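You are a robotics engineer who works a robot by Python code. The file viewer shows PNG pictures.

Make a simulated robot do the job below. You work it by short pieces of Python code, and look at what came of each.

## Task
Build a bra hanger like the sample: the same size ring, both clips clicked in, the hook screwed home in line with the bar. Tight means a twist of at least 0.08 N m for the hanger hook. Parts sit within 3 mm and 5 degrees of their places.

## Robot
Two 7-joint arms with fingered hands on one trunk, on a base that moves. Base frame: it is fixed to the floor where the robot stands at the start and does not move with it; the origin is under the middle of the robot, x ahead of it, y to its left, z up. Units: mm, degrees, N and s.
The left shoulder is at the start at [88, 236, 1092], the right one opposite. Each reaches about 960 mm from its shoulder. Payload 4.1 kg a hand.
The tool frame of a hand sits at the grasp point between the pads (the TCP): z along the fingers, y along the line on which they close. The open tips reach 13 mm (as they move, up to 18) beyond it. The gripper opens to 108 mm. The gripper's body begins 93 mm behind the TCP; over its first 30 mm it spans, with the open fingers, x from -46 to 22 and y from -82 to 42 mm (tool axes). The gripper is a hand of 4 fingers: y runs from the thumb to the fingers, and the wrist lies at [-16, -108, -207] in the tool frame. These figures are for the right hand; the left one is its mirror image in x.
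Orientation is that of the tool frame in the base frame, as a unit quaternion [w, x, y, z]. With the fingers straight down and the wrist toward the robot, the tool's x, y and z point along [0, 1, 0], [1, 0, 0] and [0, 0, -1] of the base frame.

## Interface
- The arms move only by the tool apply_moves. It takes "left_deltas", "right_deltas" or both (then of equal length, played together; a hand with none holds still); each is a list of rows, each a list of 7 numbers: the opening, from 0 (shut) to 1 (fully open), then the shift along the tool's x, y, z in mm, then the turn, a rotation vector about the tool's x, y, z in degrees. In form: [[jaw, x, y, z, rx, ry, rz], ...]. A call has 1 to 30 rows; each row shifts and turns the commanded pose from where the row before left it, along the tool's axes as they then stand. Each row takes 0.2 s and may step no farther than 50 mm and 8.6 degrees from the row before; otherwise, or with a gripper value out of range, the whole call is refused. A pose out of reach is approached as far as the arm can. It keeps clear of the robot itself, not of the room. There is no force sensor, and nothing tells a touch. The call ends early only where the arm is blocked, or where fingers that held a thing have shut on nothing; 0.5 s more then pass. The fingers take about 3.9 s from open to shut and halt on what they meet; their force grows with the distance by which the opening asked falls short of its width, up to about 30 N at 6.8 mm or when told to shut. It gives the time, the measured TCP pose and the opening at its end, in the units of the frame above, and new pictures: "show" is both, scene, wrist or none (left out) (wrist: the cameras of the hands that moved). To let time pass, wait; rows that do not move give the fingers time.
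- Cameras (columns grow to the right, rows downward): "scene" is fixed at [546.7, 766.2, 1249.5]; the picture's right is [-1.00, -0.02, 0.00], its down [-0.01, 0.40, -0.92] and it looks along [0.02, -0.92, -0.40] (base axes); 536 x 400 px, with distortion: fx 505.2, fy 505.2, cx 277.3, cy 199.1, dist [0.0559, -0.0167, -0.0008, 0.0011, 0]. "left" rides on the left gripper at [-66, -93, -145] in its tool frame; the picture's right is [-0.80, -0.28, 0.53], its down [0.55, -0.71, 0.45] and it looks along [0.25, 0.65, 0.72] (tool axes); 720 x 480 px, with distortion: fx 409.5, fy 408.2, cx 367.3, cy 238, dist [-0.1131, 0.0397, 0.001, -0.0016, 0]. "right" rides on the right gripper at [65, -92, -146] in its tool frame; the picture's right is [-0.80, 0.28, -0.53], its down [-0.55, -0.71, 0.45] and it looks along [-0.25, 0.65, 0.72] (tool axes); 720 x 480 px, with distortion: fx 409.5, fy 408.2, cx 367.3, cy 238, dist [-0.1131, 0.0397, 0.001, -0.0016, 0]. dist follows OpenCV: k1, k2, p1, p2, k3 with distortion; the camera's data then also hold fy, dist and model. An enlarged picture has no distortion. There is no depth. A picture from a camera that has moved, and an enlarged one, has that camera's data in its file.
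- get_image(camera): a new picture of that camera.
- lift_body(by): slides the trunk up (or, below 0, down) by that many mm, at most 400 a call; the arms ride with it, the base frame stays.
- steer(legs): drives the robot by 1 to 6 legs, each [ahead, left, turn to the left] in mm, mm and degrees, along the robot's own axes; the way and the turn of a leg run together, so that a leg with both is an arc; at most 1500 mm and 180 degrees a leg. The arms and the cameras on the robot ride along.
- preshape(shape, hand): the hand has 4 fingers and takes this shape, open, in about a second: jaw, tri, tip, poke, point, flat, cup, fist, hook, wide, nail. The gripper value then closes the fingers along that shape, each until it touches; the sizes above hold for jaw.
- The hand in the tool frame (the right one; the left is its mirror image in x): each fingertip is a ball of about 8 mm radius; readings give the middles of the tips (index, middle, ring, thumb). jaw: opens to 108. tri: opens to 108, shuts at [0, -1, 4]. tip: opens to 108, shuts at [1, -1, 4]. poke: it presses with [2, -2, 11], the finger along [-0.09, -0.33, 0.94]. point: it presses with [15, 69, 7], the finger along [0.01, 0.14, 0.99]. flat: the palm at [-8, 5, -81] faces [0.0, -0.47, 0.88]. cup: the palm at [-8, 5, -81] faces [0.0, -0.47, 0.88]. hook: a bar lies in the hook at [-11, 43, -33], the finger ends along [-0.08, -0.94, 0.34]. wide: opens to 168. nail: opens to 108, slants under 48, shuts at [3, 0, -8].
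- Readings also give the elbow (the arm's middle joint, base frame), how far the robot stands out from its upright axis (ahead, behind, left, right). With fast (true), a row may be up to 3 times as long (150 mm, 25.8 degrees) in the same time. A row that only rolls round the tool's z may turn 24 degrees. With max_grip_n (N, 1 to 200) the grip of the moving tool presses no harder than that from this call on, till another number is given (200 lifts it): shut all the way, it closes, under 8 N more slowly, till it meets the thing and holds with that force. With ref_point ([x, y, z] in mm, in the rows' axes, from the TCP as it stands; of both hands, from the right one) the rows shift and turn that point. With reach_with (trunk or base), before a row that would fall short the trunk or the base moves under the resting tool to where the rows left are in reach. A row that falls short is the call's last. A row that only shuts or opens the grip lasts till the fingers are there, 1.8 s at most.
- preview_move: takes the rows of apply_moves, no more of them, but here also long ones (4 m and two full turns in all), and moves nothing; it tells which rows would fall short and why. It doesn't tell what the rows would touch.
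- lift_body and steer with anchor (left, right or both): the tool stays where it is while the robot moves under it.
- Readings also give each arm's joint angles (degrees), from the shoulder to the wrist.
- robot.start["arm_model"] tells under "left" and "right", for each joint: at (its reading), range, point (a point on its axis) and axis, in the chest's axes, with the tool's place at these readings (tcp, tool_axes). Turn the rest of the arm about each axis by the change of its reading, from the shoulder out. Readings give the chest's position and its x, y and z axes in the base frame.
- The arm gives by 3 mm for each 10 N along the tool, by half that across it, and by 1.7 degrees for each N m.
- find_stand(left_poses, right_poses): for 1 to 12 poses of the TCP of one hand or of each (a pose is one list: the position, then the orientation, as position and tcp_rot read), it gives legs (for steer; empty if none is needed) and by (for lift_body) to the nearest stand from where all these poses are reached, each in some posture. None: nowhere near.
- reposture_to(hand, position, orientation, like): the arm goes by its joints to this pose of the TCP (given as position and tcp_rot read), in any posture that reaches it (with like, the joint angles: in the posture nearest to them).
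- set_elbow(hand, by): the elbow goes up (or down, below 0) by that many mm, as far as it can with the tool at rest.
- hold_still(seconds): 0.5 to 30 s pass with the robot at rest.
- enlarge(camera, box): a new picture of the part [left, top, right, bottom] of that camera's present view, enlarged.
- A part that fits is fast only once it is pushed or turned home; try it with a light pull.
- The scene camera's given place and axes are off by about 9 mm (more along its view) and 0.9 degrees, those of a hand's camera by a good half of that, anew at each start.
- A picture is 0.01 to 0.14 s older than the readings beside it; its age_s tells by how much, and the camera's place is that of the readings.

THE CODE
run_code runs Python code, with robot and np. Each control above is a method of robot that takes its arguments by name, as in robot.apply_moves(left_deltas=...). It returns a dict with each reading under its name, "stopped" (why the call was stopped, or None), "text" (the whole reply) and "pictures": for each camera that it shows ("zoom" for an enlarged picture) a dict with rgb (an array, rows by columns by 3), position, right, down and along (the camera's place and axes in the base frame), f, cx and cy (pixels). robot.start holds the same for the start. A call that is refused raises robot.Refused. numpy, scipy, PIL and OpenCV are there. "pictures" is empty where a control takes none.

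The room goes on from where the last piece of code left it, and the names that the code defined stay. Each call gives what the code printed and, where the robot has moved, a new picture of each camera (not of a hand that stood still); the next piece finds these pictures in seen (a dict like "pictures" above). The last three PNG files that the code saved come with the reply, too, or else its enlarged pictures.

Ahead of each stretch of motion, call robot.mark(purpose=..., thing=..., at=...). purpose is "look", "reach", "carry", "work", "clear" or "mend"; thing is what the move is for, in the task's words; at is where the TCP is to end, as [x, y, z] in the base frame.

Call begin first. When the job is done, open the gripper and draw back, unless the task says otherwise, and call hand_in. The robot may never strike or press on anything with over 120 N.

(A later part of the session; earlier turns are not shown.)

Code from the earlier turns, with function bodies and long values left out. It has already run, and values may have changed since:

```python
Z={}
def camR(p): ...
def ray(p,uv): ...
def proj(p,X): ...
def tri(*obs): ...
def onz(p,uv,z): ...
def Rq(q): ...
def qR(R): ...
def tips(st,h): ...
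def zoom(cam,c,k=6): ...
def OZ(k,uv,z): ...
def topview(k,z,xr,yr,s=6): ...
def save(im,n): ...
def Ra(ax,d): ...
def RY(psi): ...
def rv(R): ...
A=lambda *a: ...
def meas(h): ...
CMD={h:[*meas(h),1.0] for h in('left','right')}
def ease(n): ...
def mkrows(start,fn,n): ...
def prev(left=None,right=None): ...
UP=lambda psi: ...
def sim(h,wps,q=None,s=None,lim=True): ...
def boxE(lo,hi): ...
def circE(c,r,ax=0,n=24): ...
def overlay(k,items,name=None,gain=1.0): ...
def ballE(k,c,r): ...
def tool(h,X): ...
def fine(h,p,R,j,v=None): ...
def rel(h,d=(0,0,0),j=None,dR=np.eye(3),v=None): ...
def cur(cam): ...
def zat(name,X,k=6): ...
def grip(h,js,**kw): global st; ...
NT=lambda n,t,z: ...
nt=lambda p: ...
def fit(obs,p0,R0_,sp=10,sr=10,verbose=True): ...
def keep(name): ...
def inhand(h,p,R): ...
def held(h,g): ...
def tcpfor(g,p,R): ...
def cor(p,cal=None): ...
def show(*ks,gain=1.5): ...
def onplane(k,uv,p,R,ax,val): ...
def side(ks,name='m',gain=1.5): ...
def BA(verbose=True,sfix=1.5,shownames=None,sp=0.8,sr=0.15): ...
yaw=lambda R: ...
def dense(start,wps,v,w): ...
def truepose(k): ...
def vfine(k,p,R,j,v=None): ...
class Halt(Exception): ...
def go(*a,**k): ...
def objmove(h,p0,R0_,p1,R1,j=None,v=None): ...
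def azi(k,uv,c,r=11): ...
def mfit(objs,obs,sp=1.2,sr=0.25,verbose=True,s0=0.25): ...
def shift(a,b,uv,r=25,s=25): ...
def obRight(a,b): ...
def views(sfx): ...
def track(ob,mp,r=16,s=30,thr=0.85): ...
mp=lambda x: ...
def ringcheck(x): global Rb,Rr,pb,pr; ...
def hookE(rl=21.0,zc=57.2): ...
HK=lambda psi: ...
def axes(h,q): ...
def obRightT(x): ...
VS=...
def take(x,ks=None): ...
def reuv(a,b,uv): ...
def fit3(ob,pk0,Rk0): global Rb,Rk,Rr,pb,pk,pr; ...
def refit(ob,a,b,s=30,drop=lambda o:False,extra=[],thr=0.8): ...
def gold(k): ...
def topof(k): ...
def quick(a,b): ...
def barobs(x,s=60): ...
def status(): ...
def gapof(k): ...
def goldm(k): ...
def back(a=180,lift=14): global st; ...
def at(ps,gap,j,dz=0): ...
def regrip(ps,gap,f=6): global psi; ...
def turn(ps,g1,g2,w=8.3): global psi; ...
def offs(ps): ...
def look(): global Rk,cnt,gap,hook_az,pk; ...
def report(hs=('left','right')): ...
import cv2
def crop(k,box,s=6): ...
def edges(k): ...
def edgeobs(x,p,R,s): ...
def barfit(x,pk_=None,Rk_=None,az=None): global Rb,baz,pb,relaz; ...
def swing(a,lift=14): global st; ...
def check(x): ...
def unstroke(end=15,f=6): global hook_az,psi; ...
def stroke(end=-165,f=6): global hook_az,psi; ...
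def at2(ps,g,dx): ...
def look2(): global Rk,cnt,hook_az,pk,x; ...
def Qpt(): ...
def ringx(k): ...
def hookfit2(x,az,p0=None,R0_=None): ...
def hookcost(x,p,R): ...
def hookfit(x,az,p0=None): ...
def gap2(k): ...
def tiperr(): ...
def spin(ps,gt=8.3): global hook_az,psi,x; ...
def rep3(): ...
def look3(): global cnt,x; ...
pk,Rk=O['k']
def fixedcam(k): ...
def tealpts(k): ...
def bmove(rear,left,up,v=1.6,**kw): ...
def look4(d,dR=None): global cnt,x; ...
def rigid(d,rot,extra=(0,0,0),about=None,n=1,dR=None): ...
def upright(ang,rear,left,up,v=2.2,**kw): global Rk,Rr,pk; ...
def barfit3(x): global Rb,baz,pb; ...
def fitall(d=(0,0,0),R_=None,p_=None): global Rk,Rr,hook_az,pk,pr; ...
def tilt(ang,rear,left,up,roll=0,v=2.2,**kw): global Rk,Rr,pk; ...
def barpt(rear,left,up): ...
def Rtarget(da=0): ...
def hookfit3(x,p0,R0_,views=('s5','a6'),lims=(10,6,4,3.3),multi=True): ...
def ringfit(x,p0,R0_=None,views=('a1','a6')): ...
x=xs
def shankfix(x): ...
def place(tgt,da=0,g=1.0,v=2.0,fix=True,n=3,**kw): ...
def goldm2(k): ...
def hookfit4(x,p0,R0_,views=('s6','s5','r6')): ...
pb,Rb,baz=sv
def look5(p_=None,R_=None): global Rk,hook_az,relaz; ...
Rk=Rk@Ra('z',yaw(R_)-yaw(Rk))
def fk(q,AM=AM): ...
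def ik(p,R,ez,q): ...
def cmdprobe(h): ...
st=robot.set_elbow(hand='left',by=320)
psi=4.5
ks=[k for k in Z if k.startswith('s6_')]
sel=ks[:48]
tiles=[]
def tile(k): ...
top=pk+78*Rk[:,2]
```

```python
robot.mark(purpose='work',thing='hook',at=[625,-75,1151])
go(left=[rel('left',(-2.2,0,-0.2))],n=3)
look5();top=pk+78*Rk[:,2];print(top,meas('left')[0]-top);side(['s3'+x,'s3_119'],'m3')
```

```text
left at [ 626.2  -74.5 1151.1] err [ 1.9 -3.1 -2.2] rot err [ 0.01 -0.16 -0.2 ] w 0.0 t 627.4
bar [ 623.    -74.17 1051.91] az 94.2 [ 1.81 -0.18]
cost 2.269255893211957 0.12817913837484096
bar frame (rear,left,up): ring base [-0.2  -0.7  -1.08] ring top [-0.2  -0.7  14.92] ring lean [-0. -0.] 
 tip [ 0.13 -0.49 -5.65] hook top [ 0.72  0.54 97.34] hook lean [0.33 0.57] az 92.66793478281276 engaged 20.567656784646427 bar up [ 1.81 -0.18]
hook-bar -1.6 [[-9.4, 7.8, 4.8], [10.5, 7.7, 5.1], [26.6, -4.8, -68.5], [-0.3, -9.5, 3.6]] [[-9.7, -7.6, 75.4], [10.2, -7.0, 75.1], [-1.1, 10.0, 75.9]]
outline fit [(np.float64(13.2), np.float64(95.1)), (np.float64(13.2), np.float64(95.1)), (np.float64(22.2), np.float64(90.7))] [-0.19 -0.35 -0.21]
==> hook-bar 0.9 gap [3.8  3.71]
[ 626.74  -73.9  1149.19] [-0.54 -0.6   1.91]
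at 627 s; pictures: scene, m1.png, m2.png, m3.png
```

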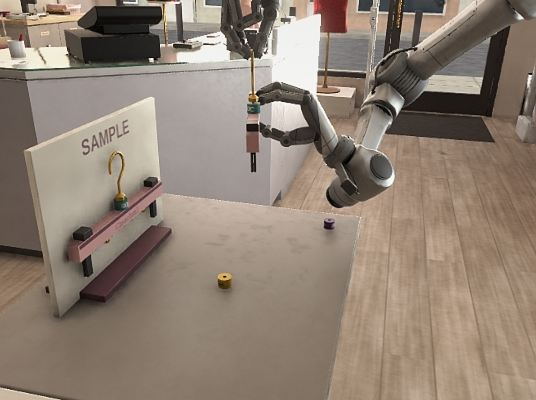

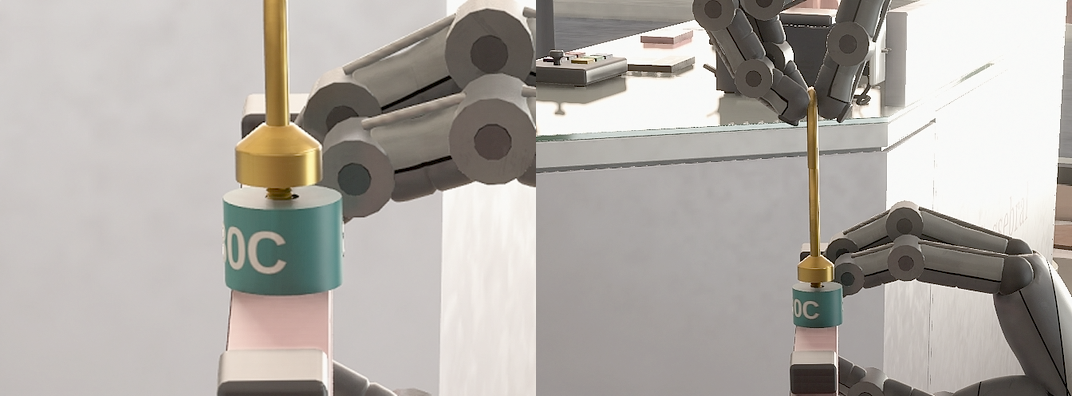

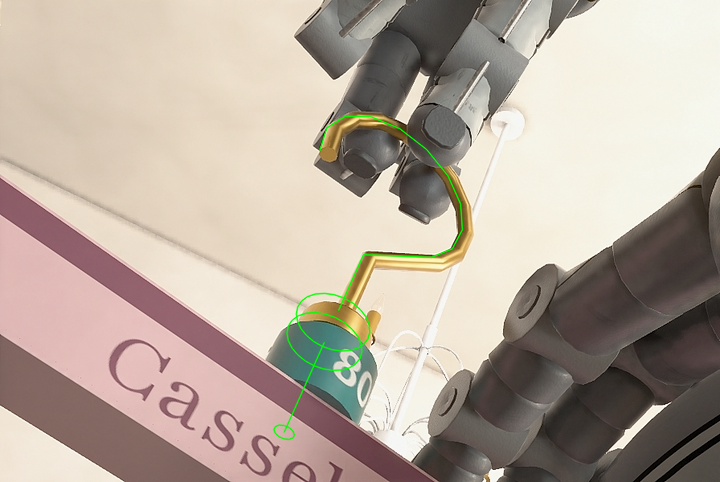

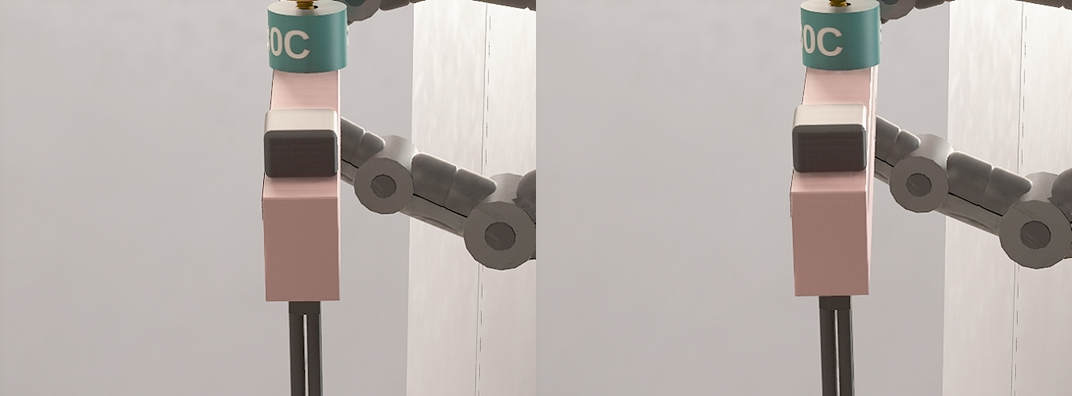

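```python
VS['s5']=('scene',(249,82),4)
c=CMD['left'][0]+A(1.0,0.3,0.2)-offs(psi);AX=A(c[0],c[1],0);ZG=c[2]-4.0;print(AX,ZG)
gap=4.0;hook_az=95.0;AZ0=95.0;LOG=[]
robot.mark(purpose='work',thing='hook',at=[627,-75,1150])
turn(-165,3.9,3.5);hook_az-=169
x=look();check(x);save(np.hstack([tile('s6'+x),tile('s6_2'),tile('s6_4')]),'m3');side(['s2'+x,'s5'+x],'m1')
```

```text
[626.18 -71.78   0.  ] 1149.5
   left at [ 626.1  -78.3 1151.7] err [ 1.79 -4.07 -1.77] rot err [-0.29  0.37 -0.05] w 0.0 t 632.4
_121 collar [ 624.59  -74.34 1071.6 ] top [ 626.55  -75.58 1149.56] lean [ 1.44 -0.91] az -67.4 gap [3.32 3.27]  cost 2.84
   => az -67.4 gap 3.41
_121 20 bar [ 625.02  -75.4  1052.41] az 93.4 lean [ 1.65 -0.94] hook-bar -160.8 mod -160.8
      tips across bar [1.54 3.24 7.31 3.1 ]
at 632 s; pictures: scene, left, m3.png, m1.png
```

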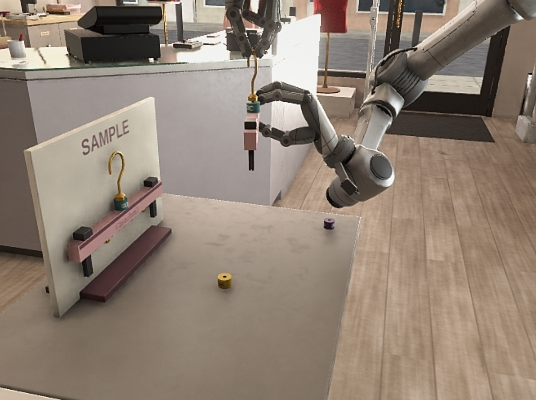

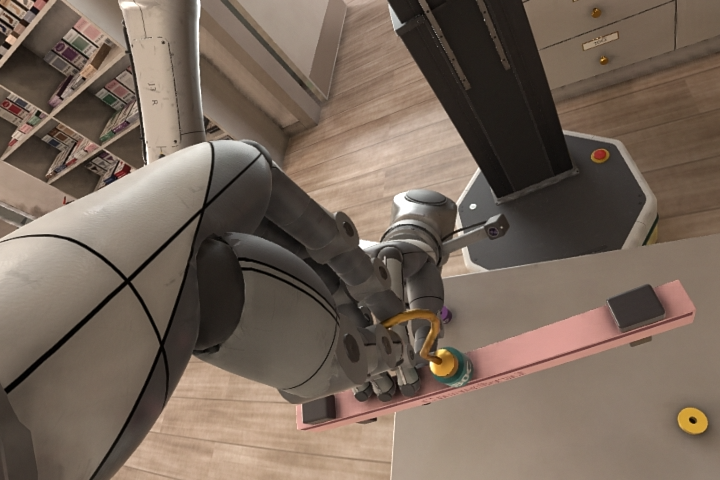

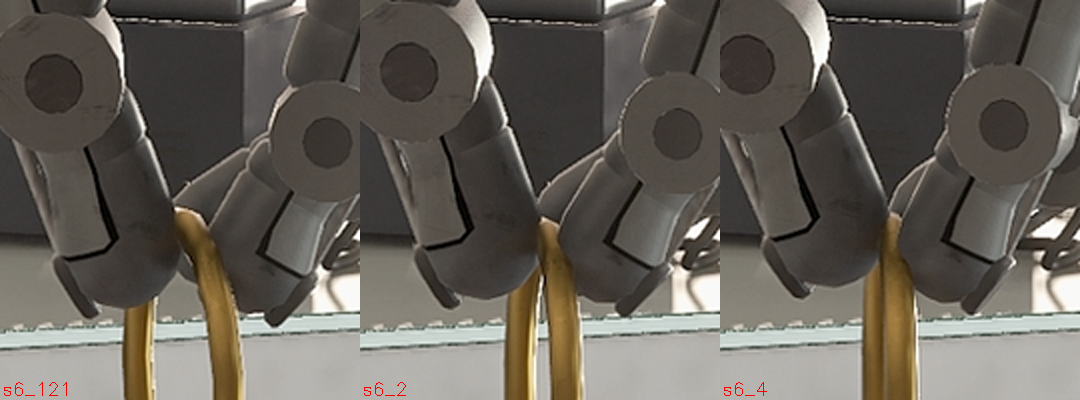

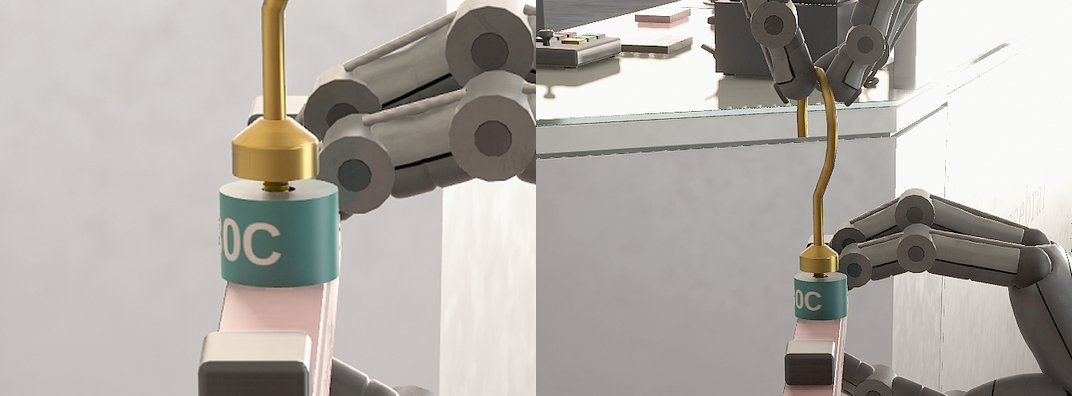

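```python
xs=[]
for i in range(2): x=stroke(f=6);xs.append(x)
save(np.hstack([tile('s6'+k) for k in xs]),'m3');side(['s2'+x,'s5'+x],'m1')
```

```text
left at [ 625.7  -78.3 1151.6] err [ 1.39 -4.07 -1.87] rot err [-0.18  0.14  0.11] w 17.1 t 634.8
_122 collar [ 624.4   -74.   1071.45] top [ 627.33  -74.99 1149.39] lean [ 2.15 -0.73] az -67.2 gap [3.36 3.3 ]  cost 2.78
   => az -67.3 gap 3.41
_122 20 bar [ 624.79  -75.12 1051.8 ] az 93.6 lean [ 1.98 -0.54] hook-bar -160.9 mod -160.9
      tips across bar [1.27 3.04 7.18 2.7 ]
   left at [ 622.9  -77.  1165.2] err [-1.41 -2.77 -2.27] rot err [-0.29  0.19 -0.14] w 17.1 t 637.8
   left at [ 625.5  -74.3 1150. ] err [ 0.32 -3.32 -2.91] rot err [-0.1   0.06 -0.3 ] w 12.5 t 639.9
   left at [ 625.7  -74.4 1149.8] err [ 0.52 -3.42 -3.11] rot err [-0.1   0.06 -0.3 ] w 1.1 t 641.4
   left at [ 624.5  -78.3 1150.8] err [ 0.19 -4.07 -2.11] rot err [-0.16 -0.02  0.11] w 0.0 t 647.4
_123 collar [ 624.26  -74.91 1071.45] top [ 625.79  -75.68 1149.44] lean [ 1.13 -0.57] az -252.8 gap [2.87 2.81]  cost 2.74
   => az -252.8 gap 2.89
_123 19 bar [ 622.26  -73.21 1053.3 ] az 93.8 lean [-0.59 -1.1 ] hook-bar -346.6 mod 13.4
      tips across bar [-0.89  0.91  4.07  1.14]
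   left at [ 624.7  -77.9 1150.7] err [ 0.39 -3.67 -2.21] rot err [-0.16 -0.02  0.11] w 19.3 t 649.9
_124 collar [ 624.26  -74.61 1070.97] top [ 627.18  -75.02 1148.92] lean [ 2.14 -0.3 ] az -253.1 gap [2.9  2.82]  cost 2.67
   => az -253.1 gap 2.86
_124 20 bar [ 624.8   -75.57 1052.04] az 94.2 lean [ 2.21 -0.55] hook-bar -347.3 mod 12.7
      tips across bar [1.75 3.22 7.03 2.14]
   left at [ 624.7  -77.7 1165.2] err [ 0.39 -3.47 -1.71] rot err [-0.07 -0.09  0.36] w 19.3 t 652.8
   left at [ 625.4  -74.5 1149.1] err [ 0.22 -3.52 -3.26] rot err [-0.04 -0.25  0.1 ] w 13.7 t 654.8
   left at [ 625.2  -74.5 1148.7] err [ 0.02 -3.52 -3.66] rot err [-0.04 -0.25  0.1 ] w 1.3 t 656.1
   left at [ 624.7  -77.7 1149.5] err [ 0.39 -3.47 -2.87] rot err [-0.27  0.21  0.11] w 0.0 t 662.0
_125 collar [ 624.58  -74.2  1071.49] top [ 626.2   -75.75 1149.46] lean [ 1.19 -1.14] az -428.3 gap [2.43 2.36]  cost 2.97
   => az -428.3 gap 2.55
_125 20 bar [ 624.84  -75.15 1053.3 ] az 93.4 lean [ 1.66 -1.12] hook-bar -521.8 mod -161.8
      tips across bar [0.53 1.52 6.19 2.34]
at 662 s; pictures: scene, m3.png, m1.png
```

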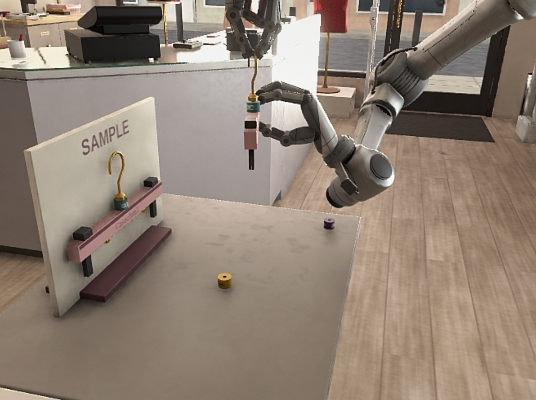

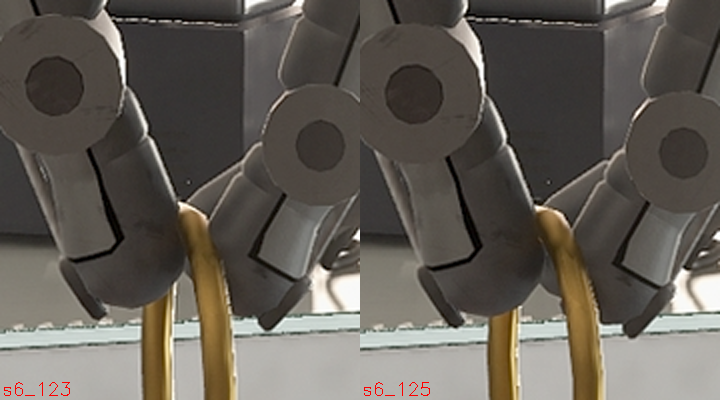

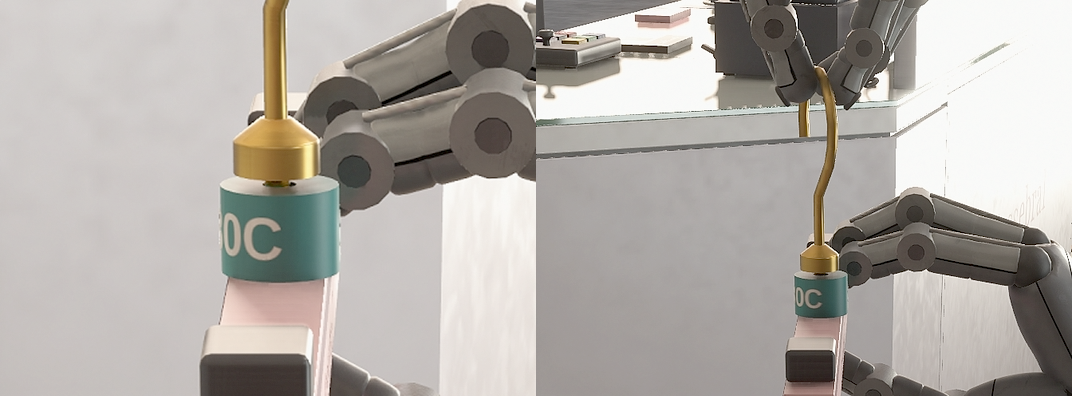

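```python
ZG+=1.5;AX=AX+A(0.9,0.5,0);xs=[]
for i in range(3): x=stroke(f=6);xs.append(x)
save(np.hstack([tile('s6'+k) for k in xs]),'m3');side(['s2'+x,'s5'+x],'m1')
```

```text
left at [ 624.9  -77.5 1149.2] err [ 0.59 -3.27 -3.17] rot err [-0.27  0.21  0.11] w 17.5 t 664.4
_126 collar [ 625.03  -73.88 1070.57] top [ 627.95  -74.54 1148.52] lean [ 2.14 -0.48] az -428.6 gap [2.49 2.4 ]  cost 2.76
   => az -428.6 gap 2.48
_126 20 bar [ 625.12  -74.95 1052.05] az 93.3 lean [ 2.35 -0.3 ] hook-bar -521.9 mod -161.9
      tips across bar [0.67 1.59 4.87 2.06]
   left at [ 623.8  -79.  1164.8] err [-0.51 -4.77 -1.57] rot err [-0.35  0.1   0.09] w 17.5 t 667.3
   left at [ 626.8  -74.1 1151. ] err [ 0.72 -3.62 -2.48] rot err [-0.06 -0.09  0.09] w 13.8 t 669.4
   left at [ 627.   -74.1 1150.7] err [ 0.92 -3.62 -2.78] rot err [-0.06 -0.09  0.09] w 0.1 t 670.9
   left at [ 626.3  -77.6 1149.5] err [ 1.09 -3.87 -3.98] rot err [-0.18  0.14 -0.05] w 1.7 t 676.2
_127 collar [ 624.54  -74.42 1070.22] top [ 627.56  -74.65 1148.16] lean [ 2.22 -0.17] az -609.4 gap [2.04 1.94]  cost 2.66
   => az -609.4 gap 1.97
_127 20 bar [ 625.56  -75.72 1051.71] az 93.0 lean [ 1.7  -0.67] hook-bar -702.4 mod 17.6
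      tips across bar [1.8  3.36 6.12 3.51]
   left at [ 625.8  -77.2 1149.5] err [ 0.59 -3.47 -3.98] rot err [-0.09  0.07  0.11] w 18.8 t 678.6
_128 collar [ 624.47  -73.86 1069.48] top [ 626.83  -73.16 1147.44] lean [1.74 0.51] az -608.9 gap [2.23 2.06]  cost 2.57
   => az -608.9 gap 1.99
_128 20 bar [ 625.02  -75.45 1050.84] az 93.6 lean [1.6  0.23] hook-bar -702.6 mod 17.4
      tips across bar [1.46 3.13 5.98 3.3 ]
   left at [ 623.6  -78.2 1164.1] err [-1.61 -4.47 -3.38] rot err [-0.28  0.19  0.1 ] w 18.8 t 681.6
   left at [ 625.1  -75.9 1150.5] err [-0.98 -5.42 -2.49] rot err [-0.13 -0.19  0.01] w 11.1 t 683.7
   left at [ 625.5  -76.2 1150.4] err [-0.58 -5.72 -2.59] rot err [-0.13 -0.19  0.01] w 0.9 t 684.6
   left at [ 624.9  -77.6 1149.1] err [-0.31 -3.87 -3.89] rot err [-0.45  0.35 -0.05] w 0.0 t 689.9
_129 collar [ 624.28  -74.5  1069.92] top [ 625.46  -76.34 1147.89] lean [ 0.87 -1.36] az -791.0 gap [1.58 1.41]  cost 2.79
   => az -791.0 gap 1.69
_129 20 bar [ 625.59  -77.33 1051.94] az 93.5 lean [ 1.04 -1.43] hook-bar -884.5 mod -164.5
      tips across bar [1.68 3.61 8.35 4.26]
   left at [ 624.2  -78.2 1149.9] err [-1.01 -4.47 -3.09] rot err [-0.18  0.14  0.11] w 18.5 t 692.3
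_130 collar [ 624.38  -73.4  1069.12] top [ 626.76  -73.12 1147.08] lean [1.75 0.2 ] az -791.1 gap [1.78 1.65]  cost 2.94
   => az -791.1 gap 1.62
_130 20 bar [ 624.71  -74.11 1051.3 ] az 93.4 lean [1.41 0.29] hook-bar -884.6 mod -164.6
      tips across bar [0.86 2.84 7.   3.21]
   left at [ 624.2  -78.2 1165. ] err [-1.01 -4.47 -1.99] rot err [-0.51  0.08  0.25] w 18.5 t 695.3
   left at [ 626.2  -74.3 1150.7] err [ 0.12 -3.82 -1.92] rot err [-0.25  0.04  0.09] w 13.0 t 697.3
   left at [ 626.1  -74.3 1150.7] err [ 0.02 -3.82 -1.92] rot err [-0.25  0.04  0.09] w 1.0 t 698.8
   left at [ 625.2  -79.5 1151.5] err [-0.01 -5.77 -1.13] rot err [-0.41  0.6   0.11] w 0.0 t 704.1
_131 collar [ 624.82  -75.16 1069.52] top [ 626.13  -76.66 1147.49] lean [ 0.96 -1.11] az -974.7 gap [1.02 0.88]  cost 2.55
   => az -974.7 gap 1.10
_131 20 bar [ 625.66  -76.41 1051.67] az 93.2 lean [ 1.14 -1.66] hook-bar -1067.9 mod 12.1
      tips across bar [2.52 3.46 7.6  3.59]
at 704 s; pictures: scene, m3.png, m1.png
```

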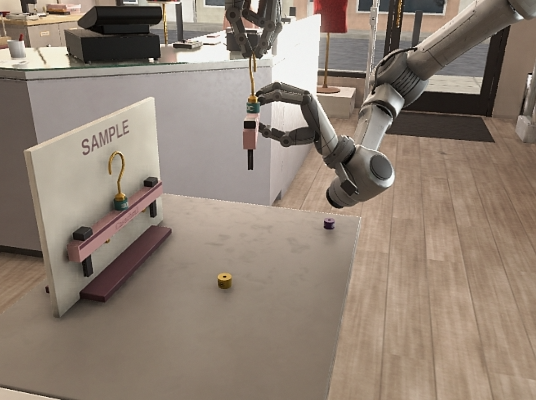

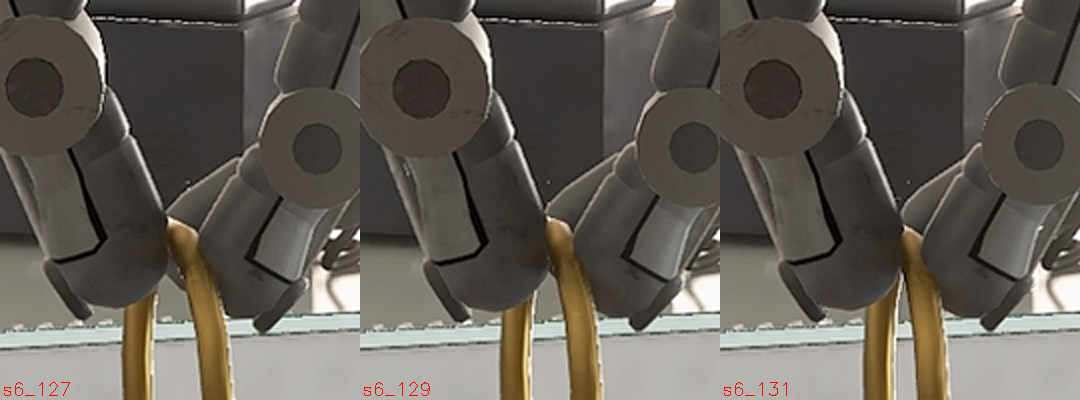

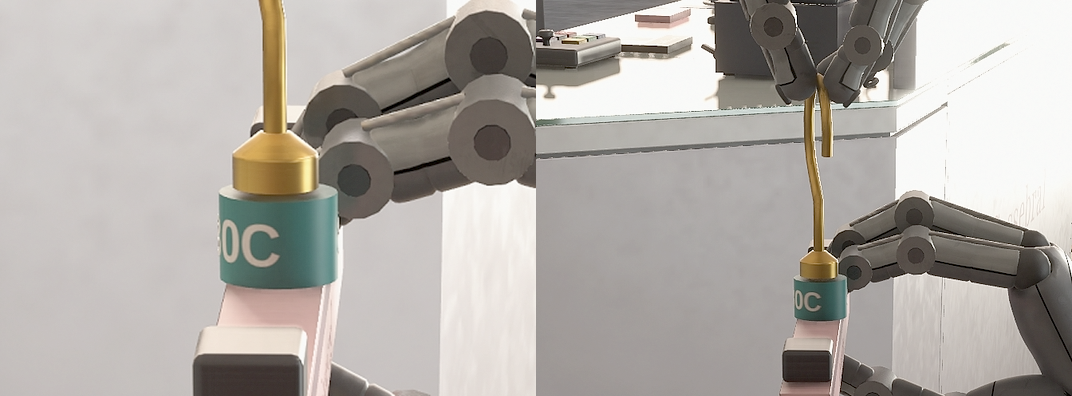

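```python
def crop(k,b,s=2,g=1.4):
    im=np.clip(255*(Z[k]['rgb'][b[1]:b[3],b[0]:b[2]]/255.)**(1/g),0,255).astype(np.uint8).copy();im=cv2.resize(im,None,fx=s,fy=s,interpolation=cv2.INTER_CUBIC);cv2.putText(im,k,(2,im.shape[0]-5),0,0.5,(255,0,0),1);return im
ks=['_10','_12','_13','_14','_16','_17','_18','_19','_20','_21','_22','_131']
T=[crop('s2'+k,(200,120,360,310),1.5) for k in ks];save(np.vstack([np.hstack(T[:6]),np.hstack(T[6:])]),'m1')
T=[crop('r6'+k,(230,280,390,460),1.5) for k in ks];save(np.vstack([np.hstack(T[:6]),np.hstack(T[6:])]),'m2')
Z['smp']=zoom('scene',(121,195),6);side(['smp'],'m3')
```

```text
at 704 s; pictures: m1.png, m2.png, m3.png
```

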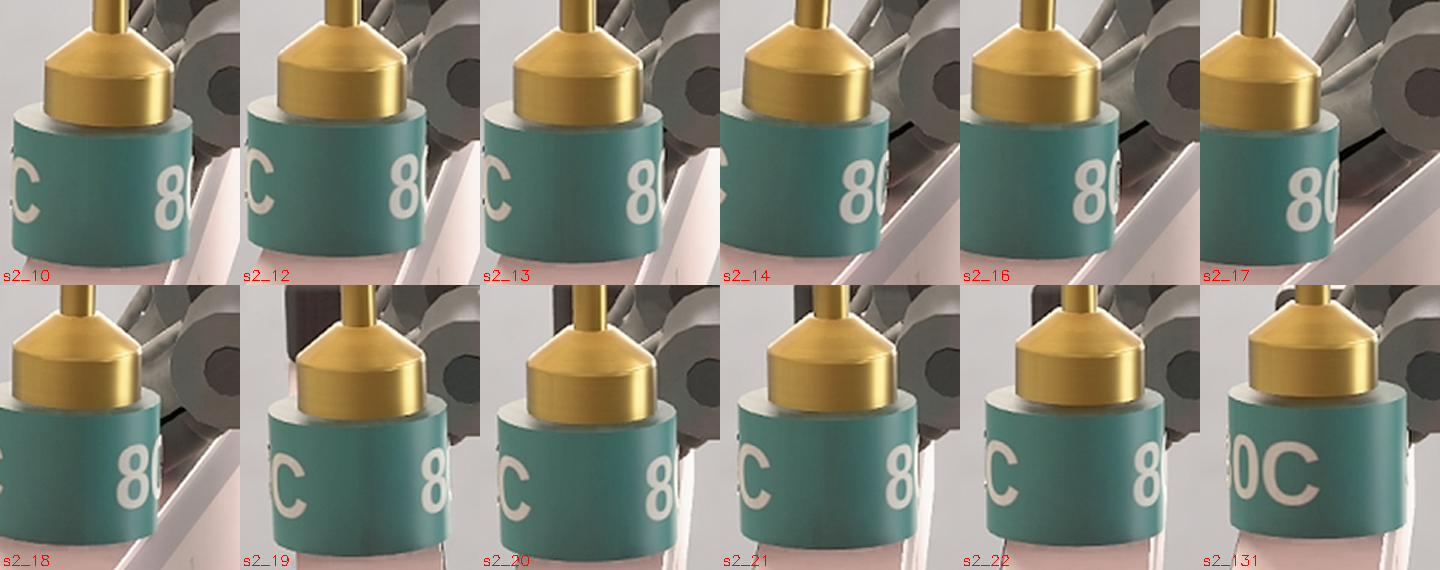

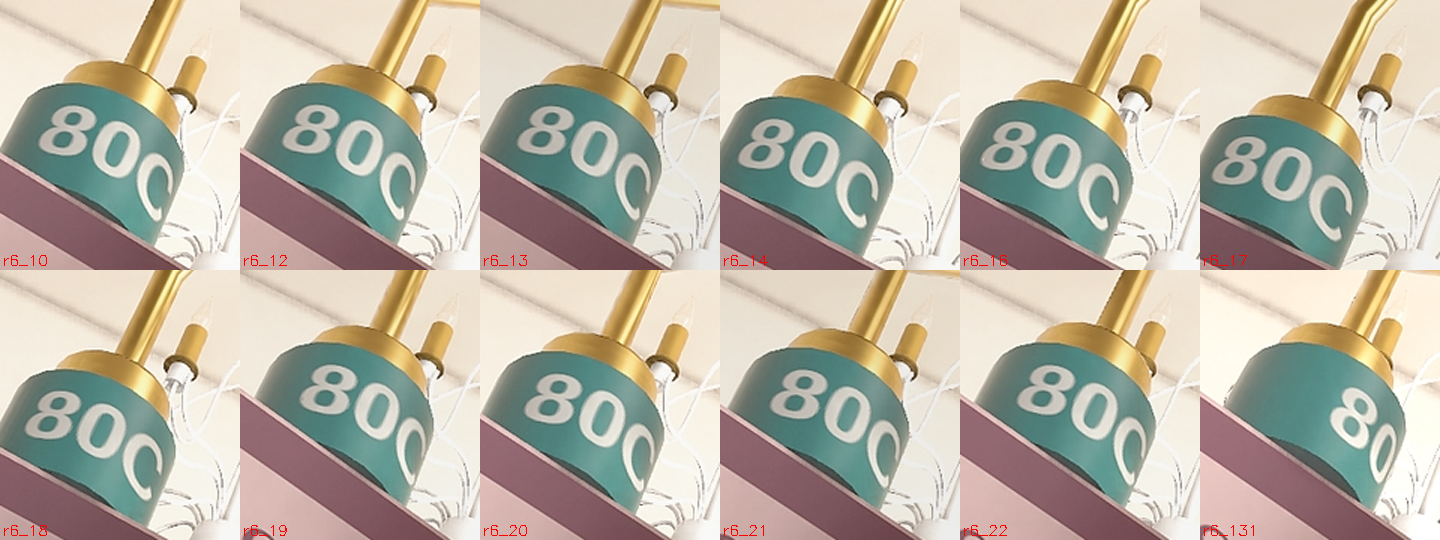

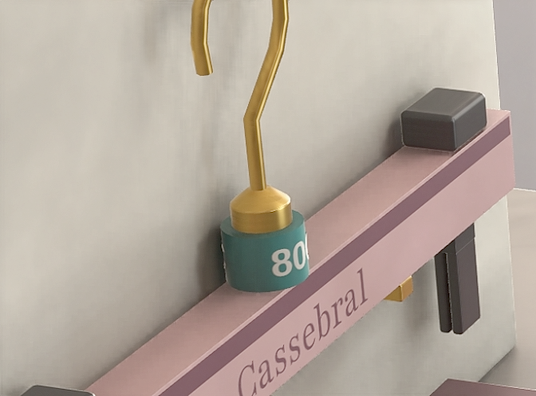

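```python
AX=AX+A(0.5,1.0,0);xs=[]
for e in(-165,-156): x=stroke(end=e,f=6);xs.append(x)
save(np.hstack([tile('s6'+k) for k in xs]),'m3');side(['s2'+x,'s5'+x],'m1')
```

```text
left at [ 625.4  -80.2 1148.1] err [ 0.19 -6.47 -4.53] rot err [-0.02  0.16  0.21] w 18.3 t 705.5
_132 collar [ 624.17  -74.08 1068.85] top [ 626.51  -73.62 1146.81] lean [1.71 0.34] az -973.9 gap [1.3  1.22]  cost 2.57
   => az -973.9 gap 1.14
_132 20 bar [ 625.3   -75.32 1051.35] az 93.7 lean [1.47 0.13] hook-bar -1067.7 mod 12.3
      tips across bar [1.61 2.39 6.9  2.43]
   left at [ 624.2  -78.6 1163.9] err [-1.01 -4.87 -2.73] rot err [-0.6   0.16  0.35] w 18.1 t 708.4
   left at [ 626.7  -74.5 1148.1] err [ 0.12 -5.02 -4.04] rot err [-0.34  0.12  0.1 ] w 14.0 t 709.7
   left at [ 626.9  -74.5 1148.2] err [ 0.32 -5.02 -3.94] rot err [-0.25  0.05  0.1 ] w 0.0 t 711.0
   left at [ 624.9  -78.2 1149. ] err [-0.81 -5.47 -3.15] rot err [-0.07 -0.09  0.27] w 0.0 t 716.8
_133 collar [ 625.66  -74.46 1069.3 ] top [ 627.37  -75.58 1147.28] lean [ 1.26 -0.82] az -1160.5 gap [0.65 0.57]  cost 2.36
   => az -1160.5 gap 0.71
_133 20 bar [ 625.63  -75.78 1052.97] az 93.2 lean [ 2.   -0.96] hook-bar -1253.7 mod -173.7
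      tips across bar [1.21 2.31 6.78 3.21]
   left at [ 625.1  -78.1 1148.9] err [-0.61 -5.37 -3.25] rot err [-0.07 -0.09  0.27] w 19.8 t 719.3
_134 collar [ 625.56  -73.74 1068.97] top [ 628.88  -73.81 1146.9 ] lean [ 2.43 -0.05] az -1160.5 gap [0.78 0.74]  cost 2.39
   => az -1160.5 gap 0.71
_134 20 bar [ 625.11  -74.67 1051.92] az 93.2 lean [ 2.71 -0.1 ] hook-bar -1253.7 mod -173.7
      tips across bar [0.17 1.78 4.42 2.26]
   left at [ 624.   -78.8 1162. ] err [-1.71 -6.07 -4.15] rot err [-0.41  0.05  0.17] w 19.8 t 722.2
   left at [ 627.1  -74.7 1149.3] err [ 0.46 -5.16 -2.41] rot err [-0.32 -0.03  0.17] w 12.5 t 724.2
   left at [ 627.   -74.7 1149.5] err [ 0.36 -5.16 -2.21] rot err [-0.32 -0.03  0.17] w 1.7 t 725.5
   left at [ 626.4  -77.3 1147.7] err [ 0.5  -4.79 -4.02] rot err [-0.16 -0.03  0.4 ] w 2.1 t 730.2
_135 collar [ 625.19  -74.54 1068.99] top [ 628.4   -75.14 1146.92] lean [ 2.36 -0.45] az -1322.0 gap [0.28 0.18]  cost 2.77
   => az -1322.0 gap 0.25
_135 20 bar [ 625.44  -75.05 1051.95] az 92.6 lean [ 2.17 -0.94] hook-bar -1414.7 mod 25.3
      tips across bar [0.35 1.81 4.54 2.77]
at 730 s; pictures: scene, left, m3.png, m1.png
```

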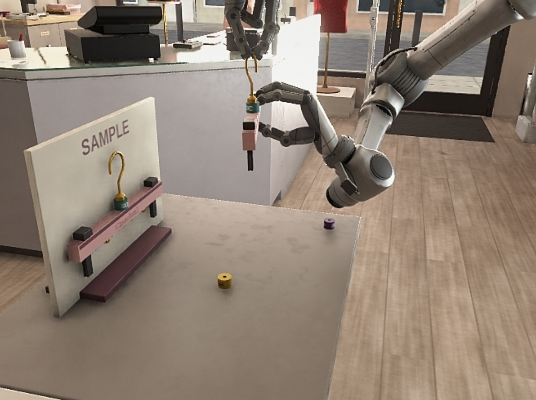

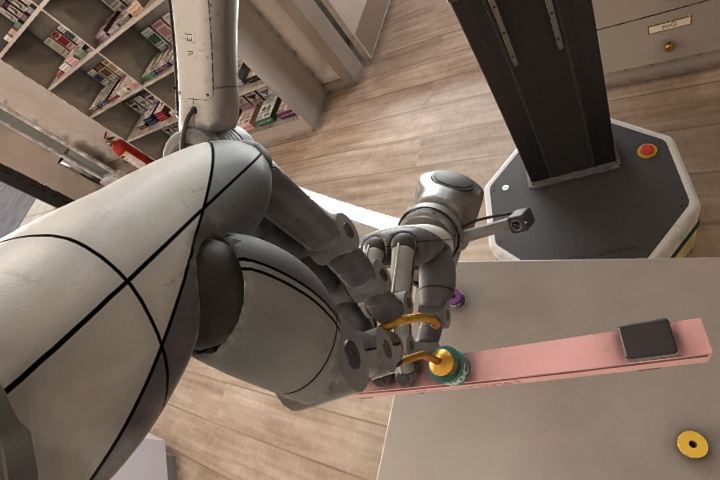

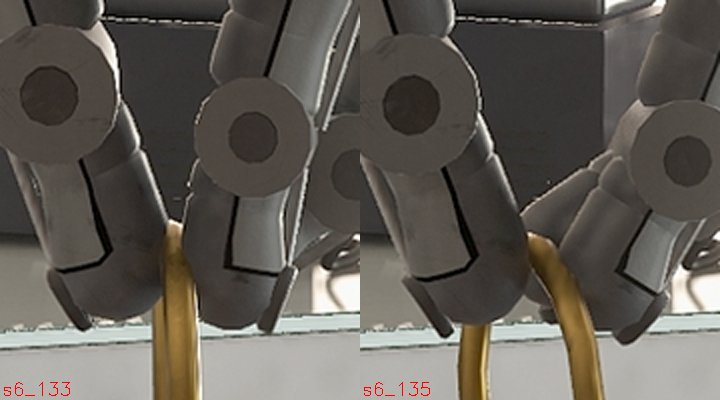

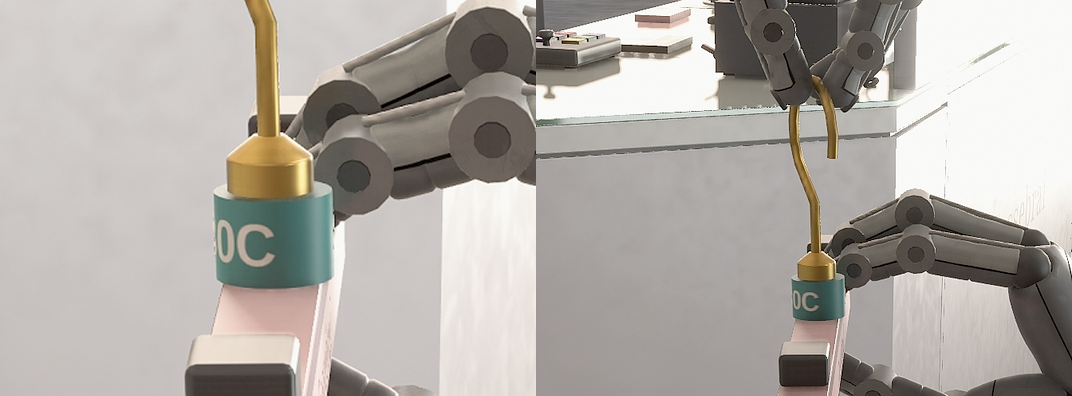

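```python
grip('left',[0.17]);x=look();check(x)
ps=(hook_az-90+60)%180-60;assert 15<ps<35
swing(ps-psi);regrip(ps,0.4,14)
turn(2,0.4,0.3,w=3.5);hook_az-=ps-2
def look6():
    global x,hook_az,relaz
    x=look();barfit(x);a=hookfit4(x,pk,Rk);az=yaw(a[1]);relaz=(az-baz+180)%360-180
    print('==> hook az %.1f bar %.1f hook-bar %.1f  hand lag %.1f'%(az,baz,relaz,az-90-psi),'right tips across',((tips(st,'right')-pb)@Rb)[:,2].round(1),'TCP-top',meas('left')[0]-pk-78*Rk[:,2])
    side(['s2'+x,'s5'+x],'m1');side(['r6'+x],'m2');side(['l6'+x],'m3')
look6()
```

```text
left at [ 626.4  -77.8 1147.6] err [ 0.5  -5.29 -4.12] rot err [-0.1   0.06  0.34] w 20.0 t 732.5
_136 collar [ 624.91  -73.96 1068.46] top [ 627.76  -72.91 1146.4 ] lean [2.09 0.77] az -1321.8 gap [0.53 0.4 ]  cost 2.62
   => az -1321.8 gap 0.26
_136 20 bar [ 625.11  -74.6  1051.51] az 93.1 lean [1.99 0.17] hook-bar -1414.9 mod 25.1
      tips across bar [0.34 1.92 5.92 2.85]
   left at [ 626.   -78.7 1162.7] err [ 0.1  -6.19 -3.02] rot err [-0.24  0.27  0.44] w 20.0 t 735.2
   left at [ 624.8  -74.9 1149. ] err [-1.78 -5.42 -2.4 ] rot err [0.16 0.04 0.28] w 12.8 t 736.5
   left at [ 624.9  -74.8 1149.2] err [-1.68 -5.32 -2.2 ] rot err [0.16 0.04 0.28] w 0.0 t 738.0
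   left at [ 625.   -73.9 1148. ] err [-1.73 -4.27 -3.3 ] rot err [ 0.   -0.16  0.11] w 0.0 t 740.5
_137 collar [ 624.17  -73.61 1067.09] top [ 625.08  -72.79 1145.08] lean [0.67 0.6 ] az -1336.5 gap [0.58 0.49]  cost 2.86
   => az -1336.5 gap 0.37
_137 20 bar [ 624.46  -74.95 1051.19] az 92.2 lean [0.52 0.21] hook-bar -1428.8 mod 11.2
outline fit [(np.float64(17.2), np.float64(103.4)), (np.float64(17.2), np.float64(103.4)), (np.float64(17.2), np.float64(103.4))] [-0.24 -0.38 -0.23]
==> hook az 103.4 bar 92.2 hook-bar 11.1  hand lag 11.4 right tips across [0.4 1.7 5.9 3.6] TCP-top [-0.08 -1.11  2.92]
at 740 s; pictures: scene, right, left, m1.png, m2.png, m3.png
```

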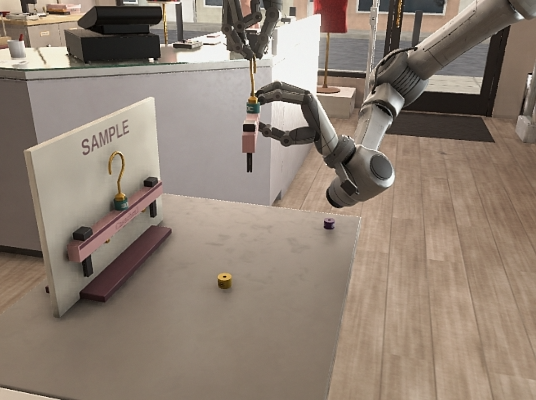

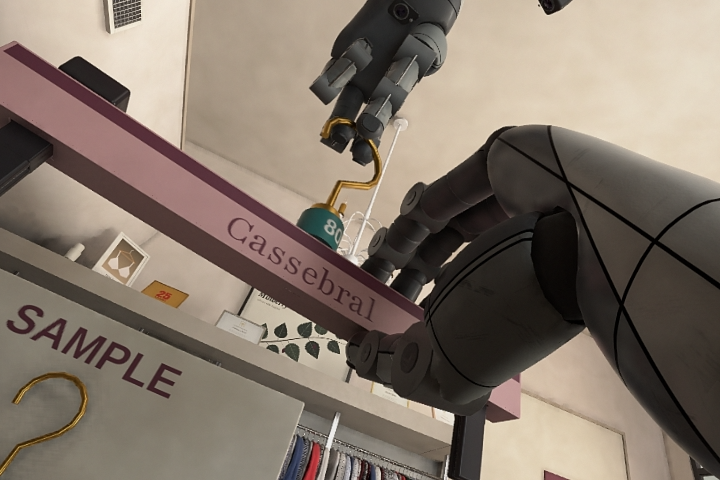

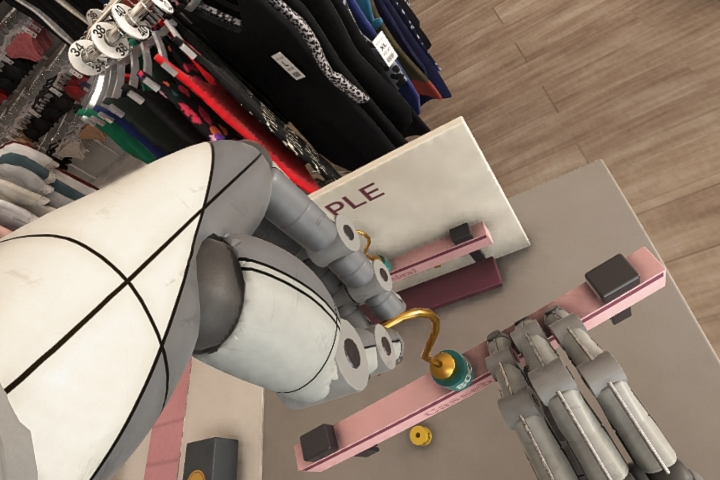

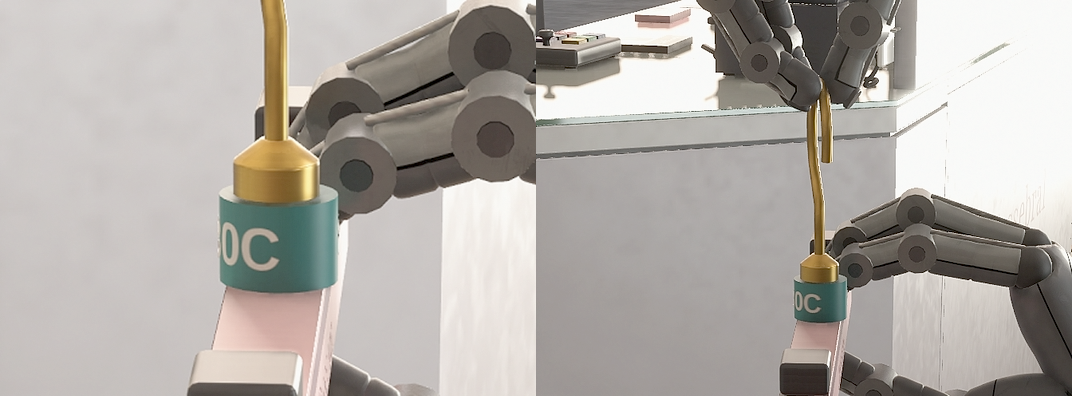

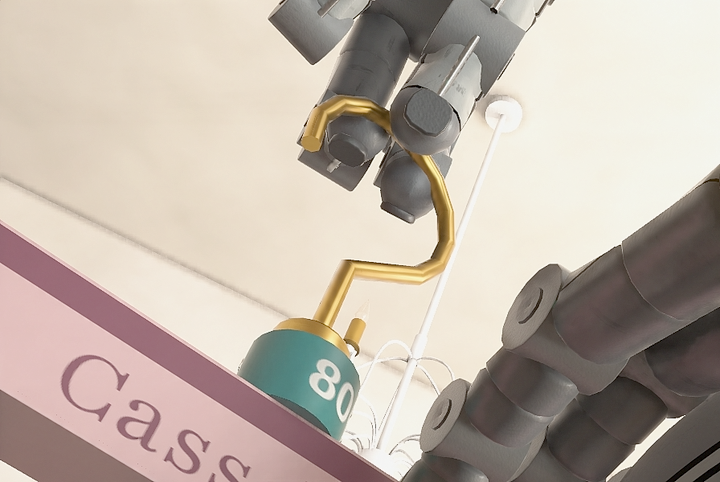

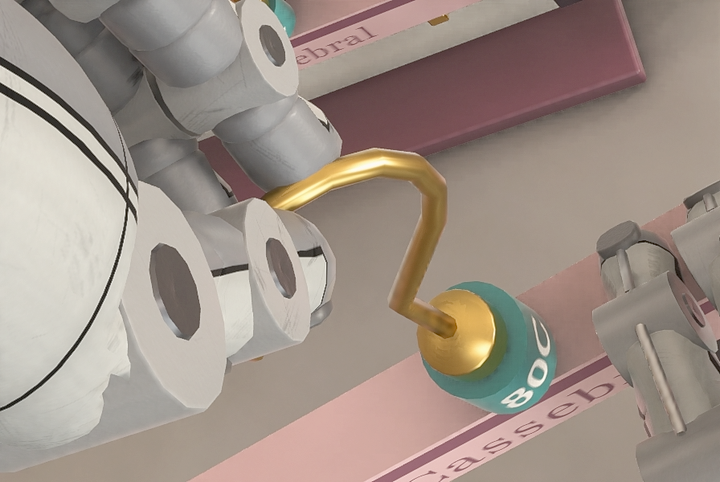

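```python
AX=AX+A(1.0,0,0)
turn(-16,0.3,0.3,w=3);hook_az-=11;look6()
```

```text
left at [ 626.   -73.5 1149.3] err [-1.93 -3.67 -2.  ] rot err [ 0.21 -0.27  0.47] w 0.0 t 742.4
_138 collar [ 624.8   -73.36 1067.56] top [ 626.59  -72.92 1145.54] lean [1.31 0.32] az -1350.9 gap [0.54 0.49]  cost 2.73
   => az -1350.9 gap 0.40
_138 20 bar [ 626.47  -74.4  1051.59] az 90.9 lean [0.51 0.27] hook-bar -1441.7 mod -1.7
outline fit [(np.float64(19.8), np.float64(89.0)), (np.float64(19.8), np.float64(89.0)), (np.float64(19.8), np.float64(89.0))] [-0.19 -0.31 -0.22]
==> hook az 89.0 bar 90.9 hook-bar -1.8  hand lag 15.0 right tips across [1.6 3.  6.  4.6] TCP-top [-0.59 -0.58  3.76]
at 742 s; pictures: scene, left, m1.png, m2.png, m3.png
```

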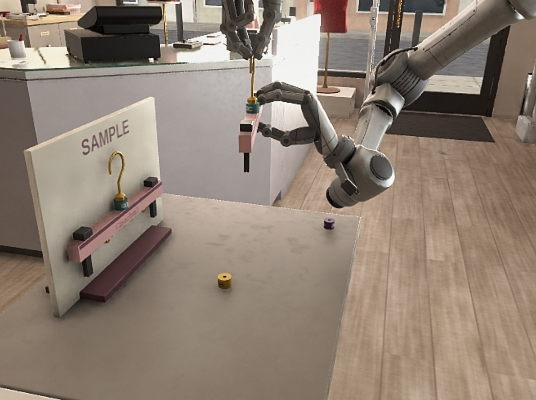

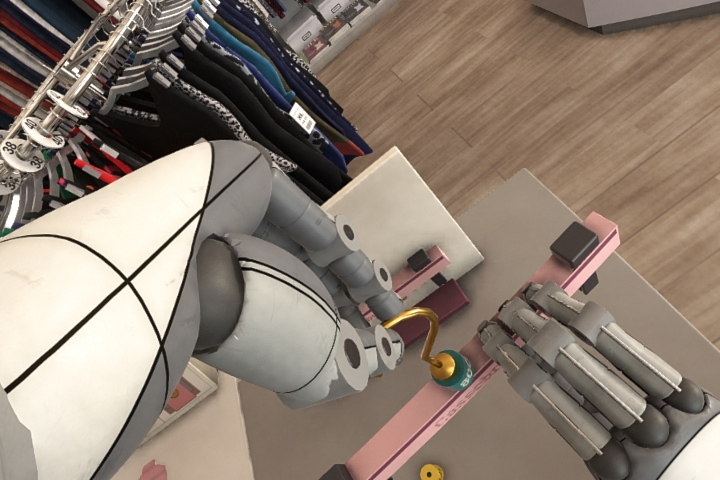

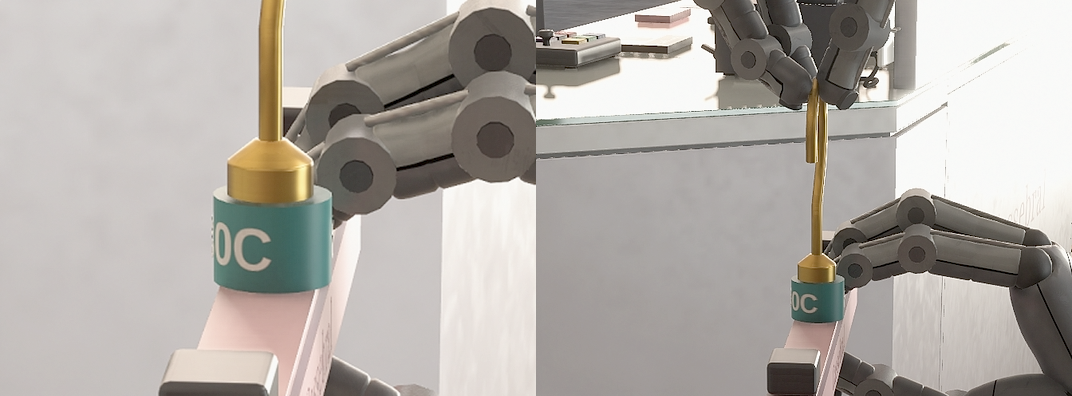

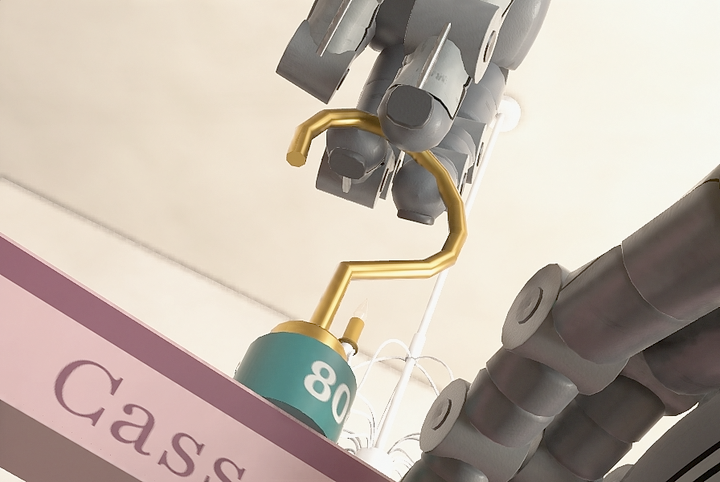

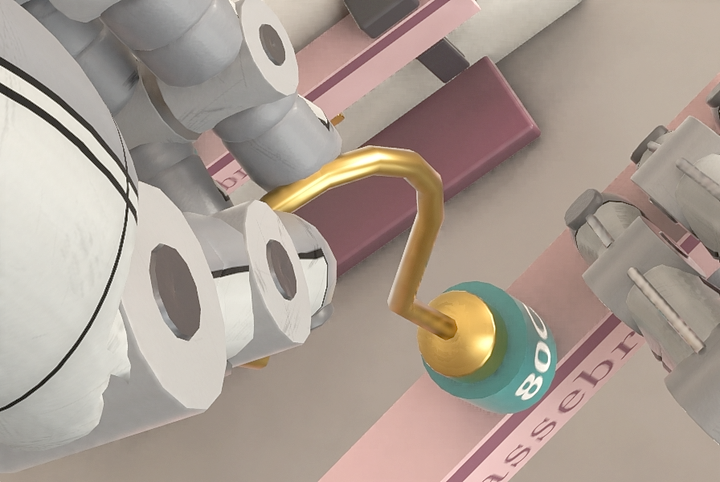

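```python
turn(-19,0.3,0.3,w=1.5);hook_az-=2;look6()
```

```text
left at [ 626.1  -73.5 1149.5] err [-1.86 -3.64 -1.8 ] rot err [ 0.16 -0.03  0.77] w 0.0 t 743.3
_139 collar [ 625.31  -73.39 1067.66] top [ 626.64  -72.83 1145.65] lean [0.98 0.41] az -1351.7 gap [0.52 0.49]  cost 2.85
   => az -1351.7 gap 0.37
_139 20 bar [ 626.75  -74.51 1051.54] az 90.4 lean [0.21 0.38] hook-bar -1442.0 mod -2.0
outline fit [(np.float64(22.5), np.float64(87.7)), (np.float64(22.5), np.float64(87.7)), (np.float64(22.5), np.float64(87.7))] [-0.18 -0.32 -0.2 ]
==> hook az 87.7 bar 90.4 hook-bar -2.6  hand lag 16.7 right tips across [1.4 2.7 5.6 4.6] TCP-top [-0.54 -0.67  3.85]
at 743 s; pictures: scene, m1.png, m2.png, m3.png
```

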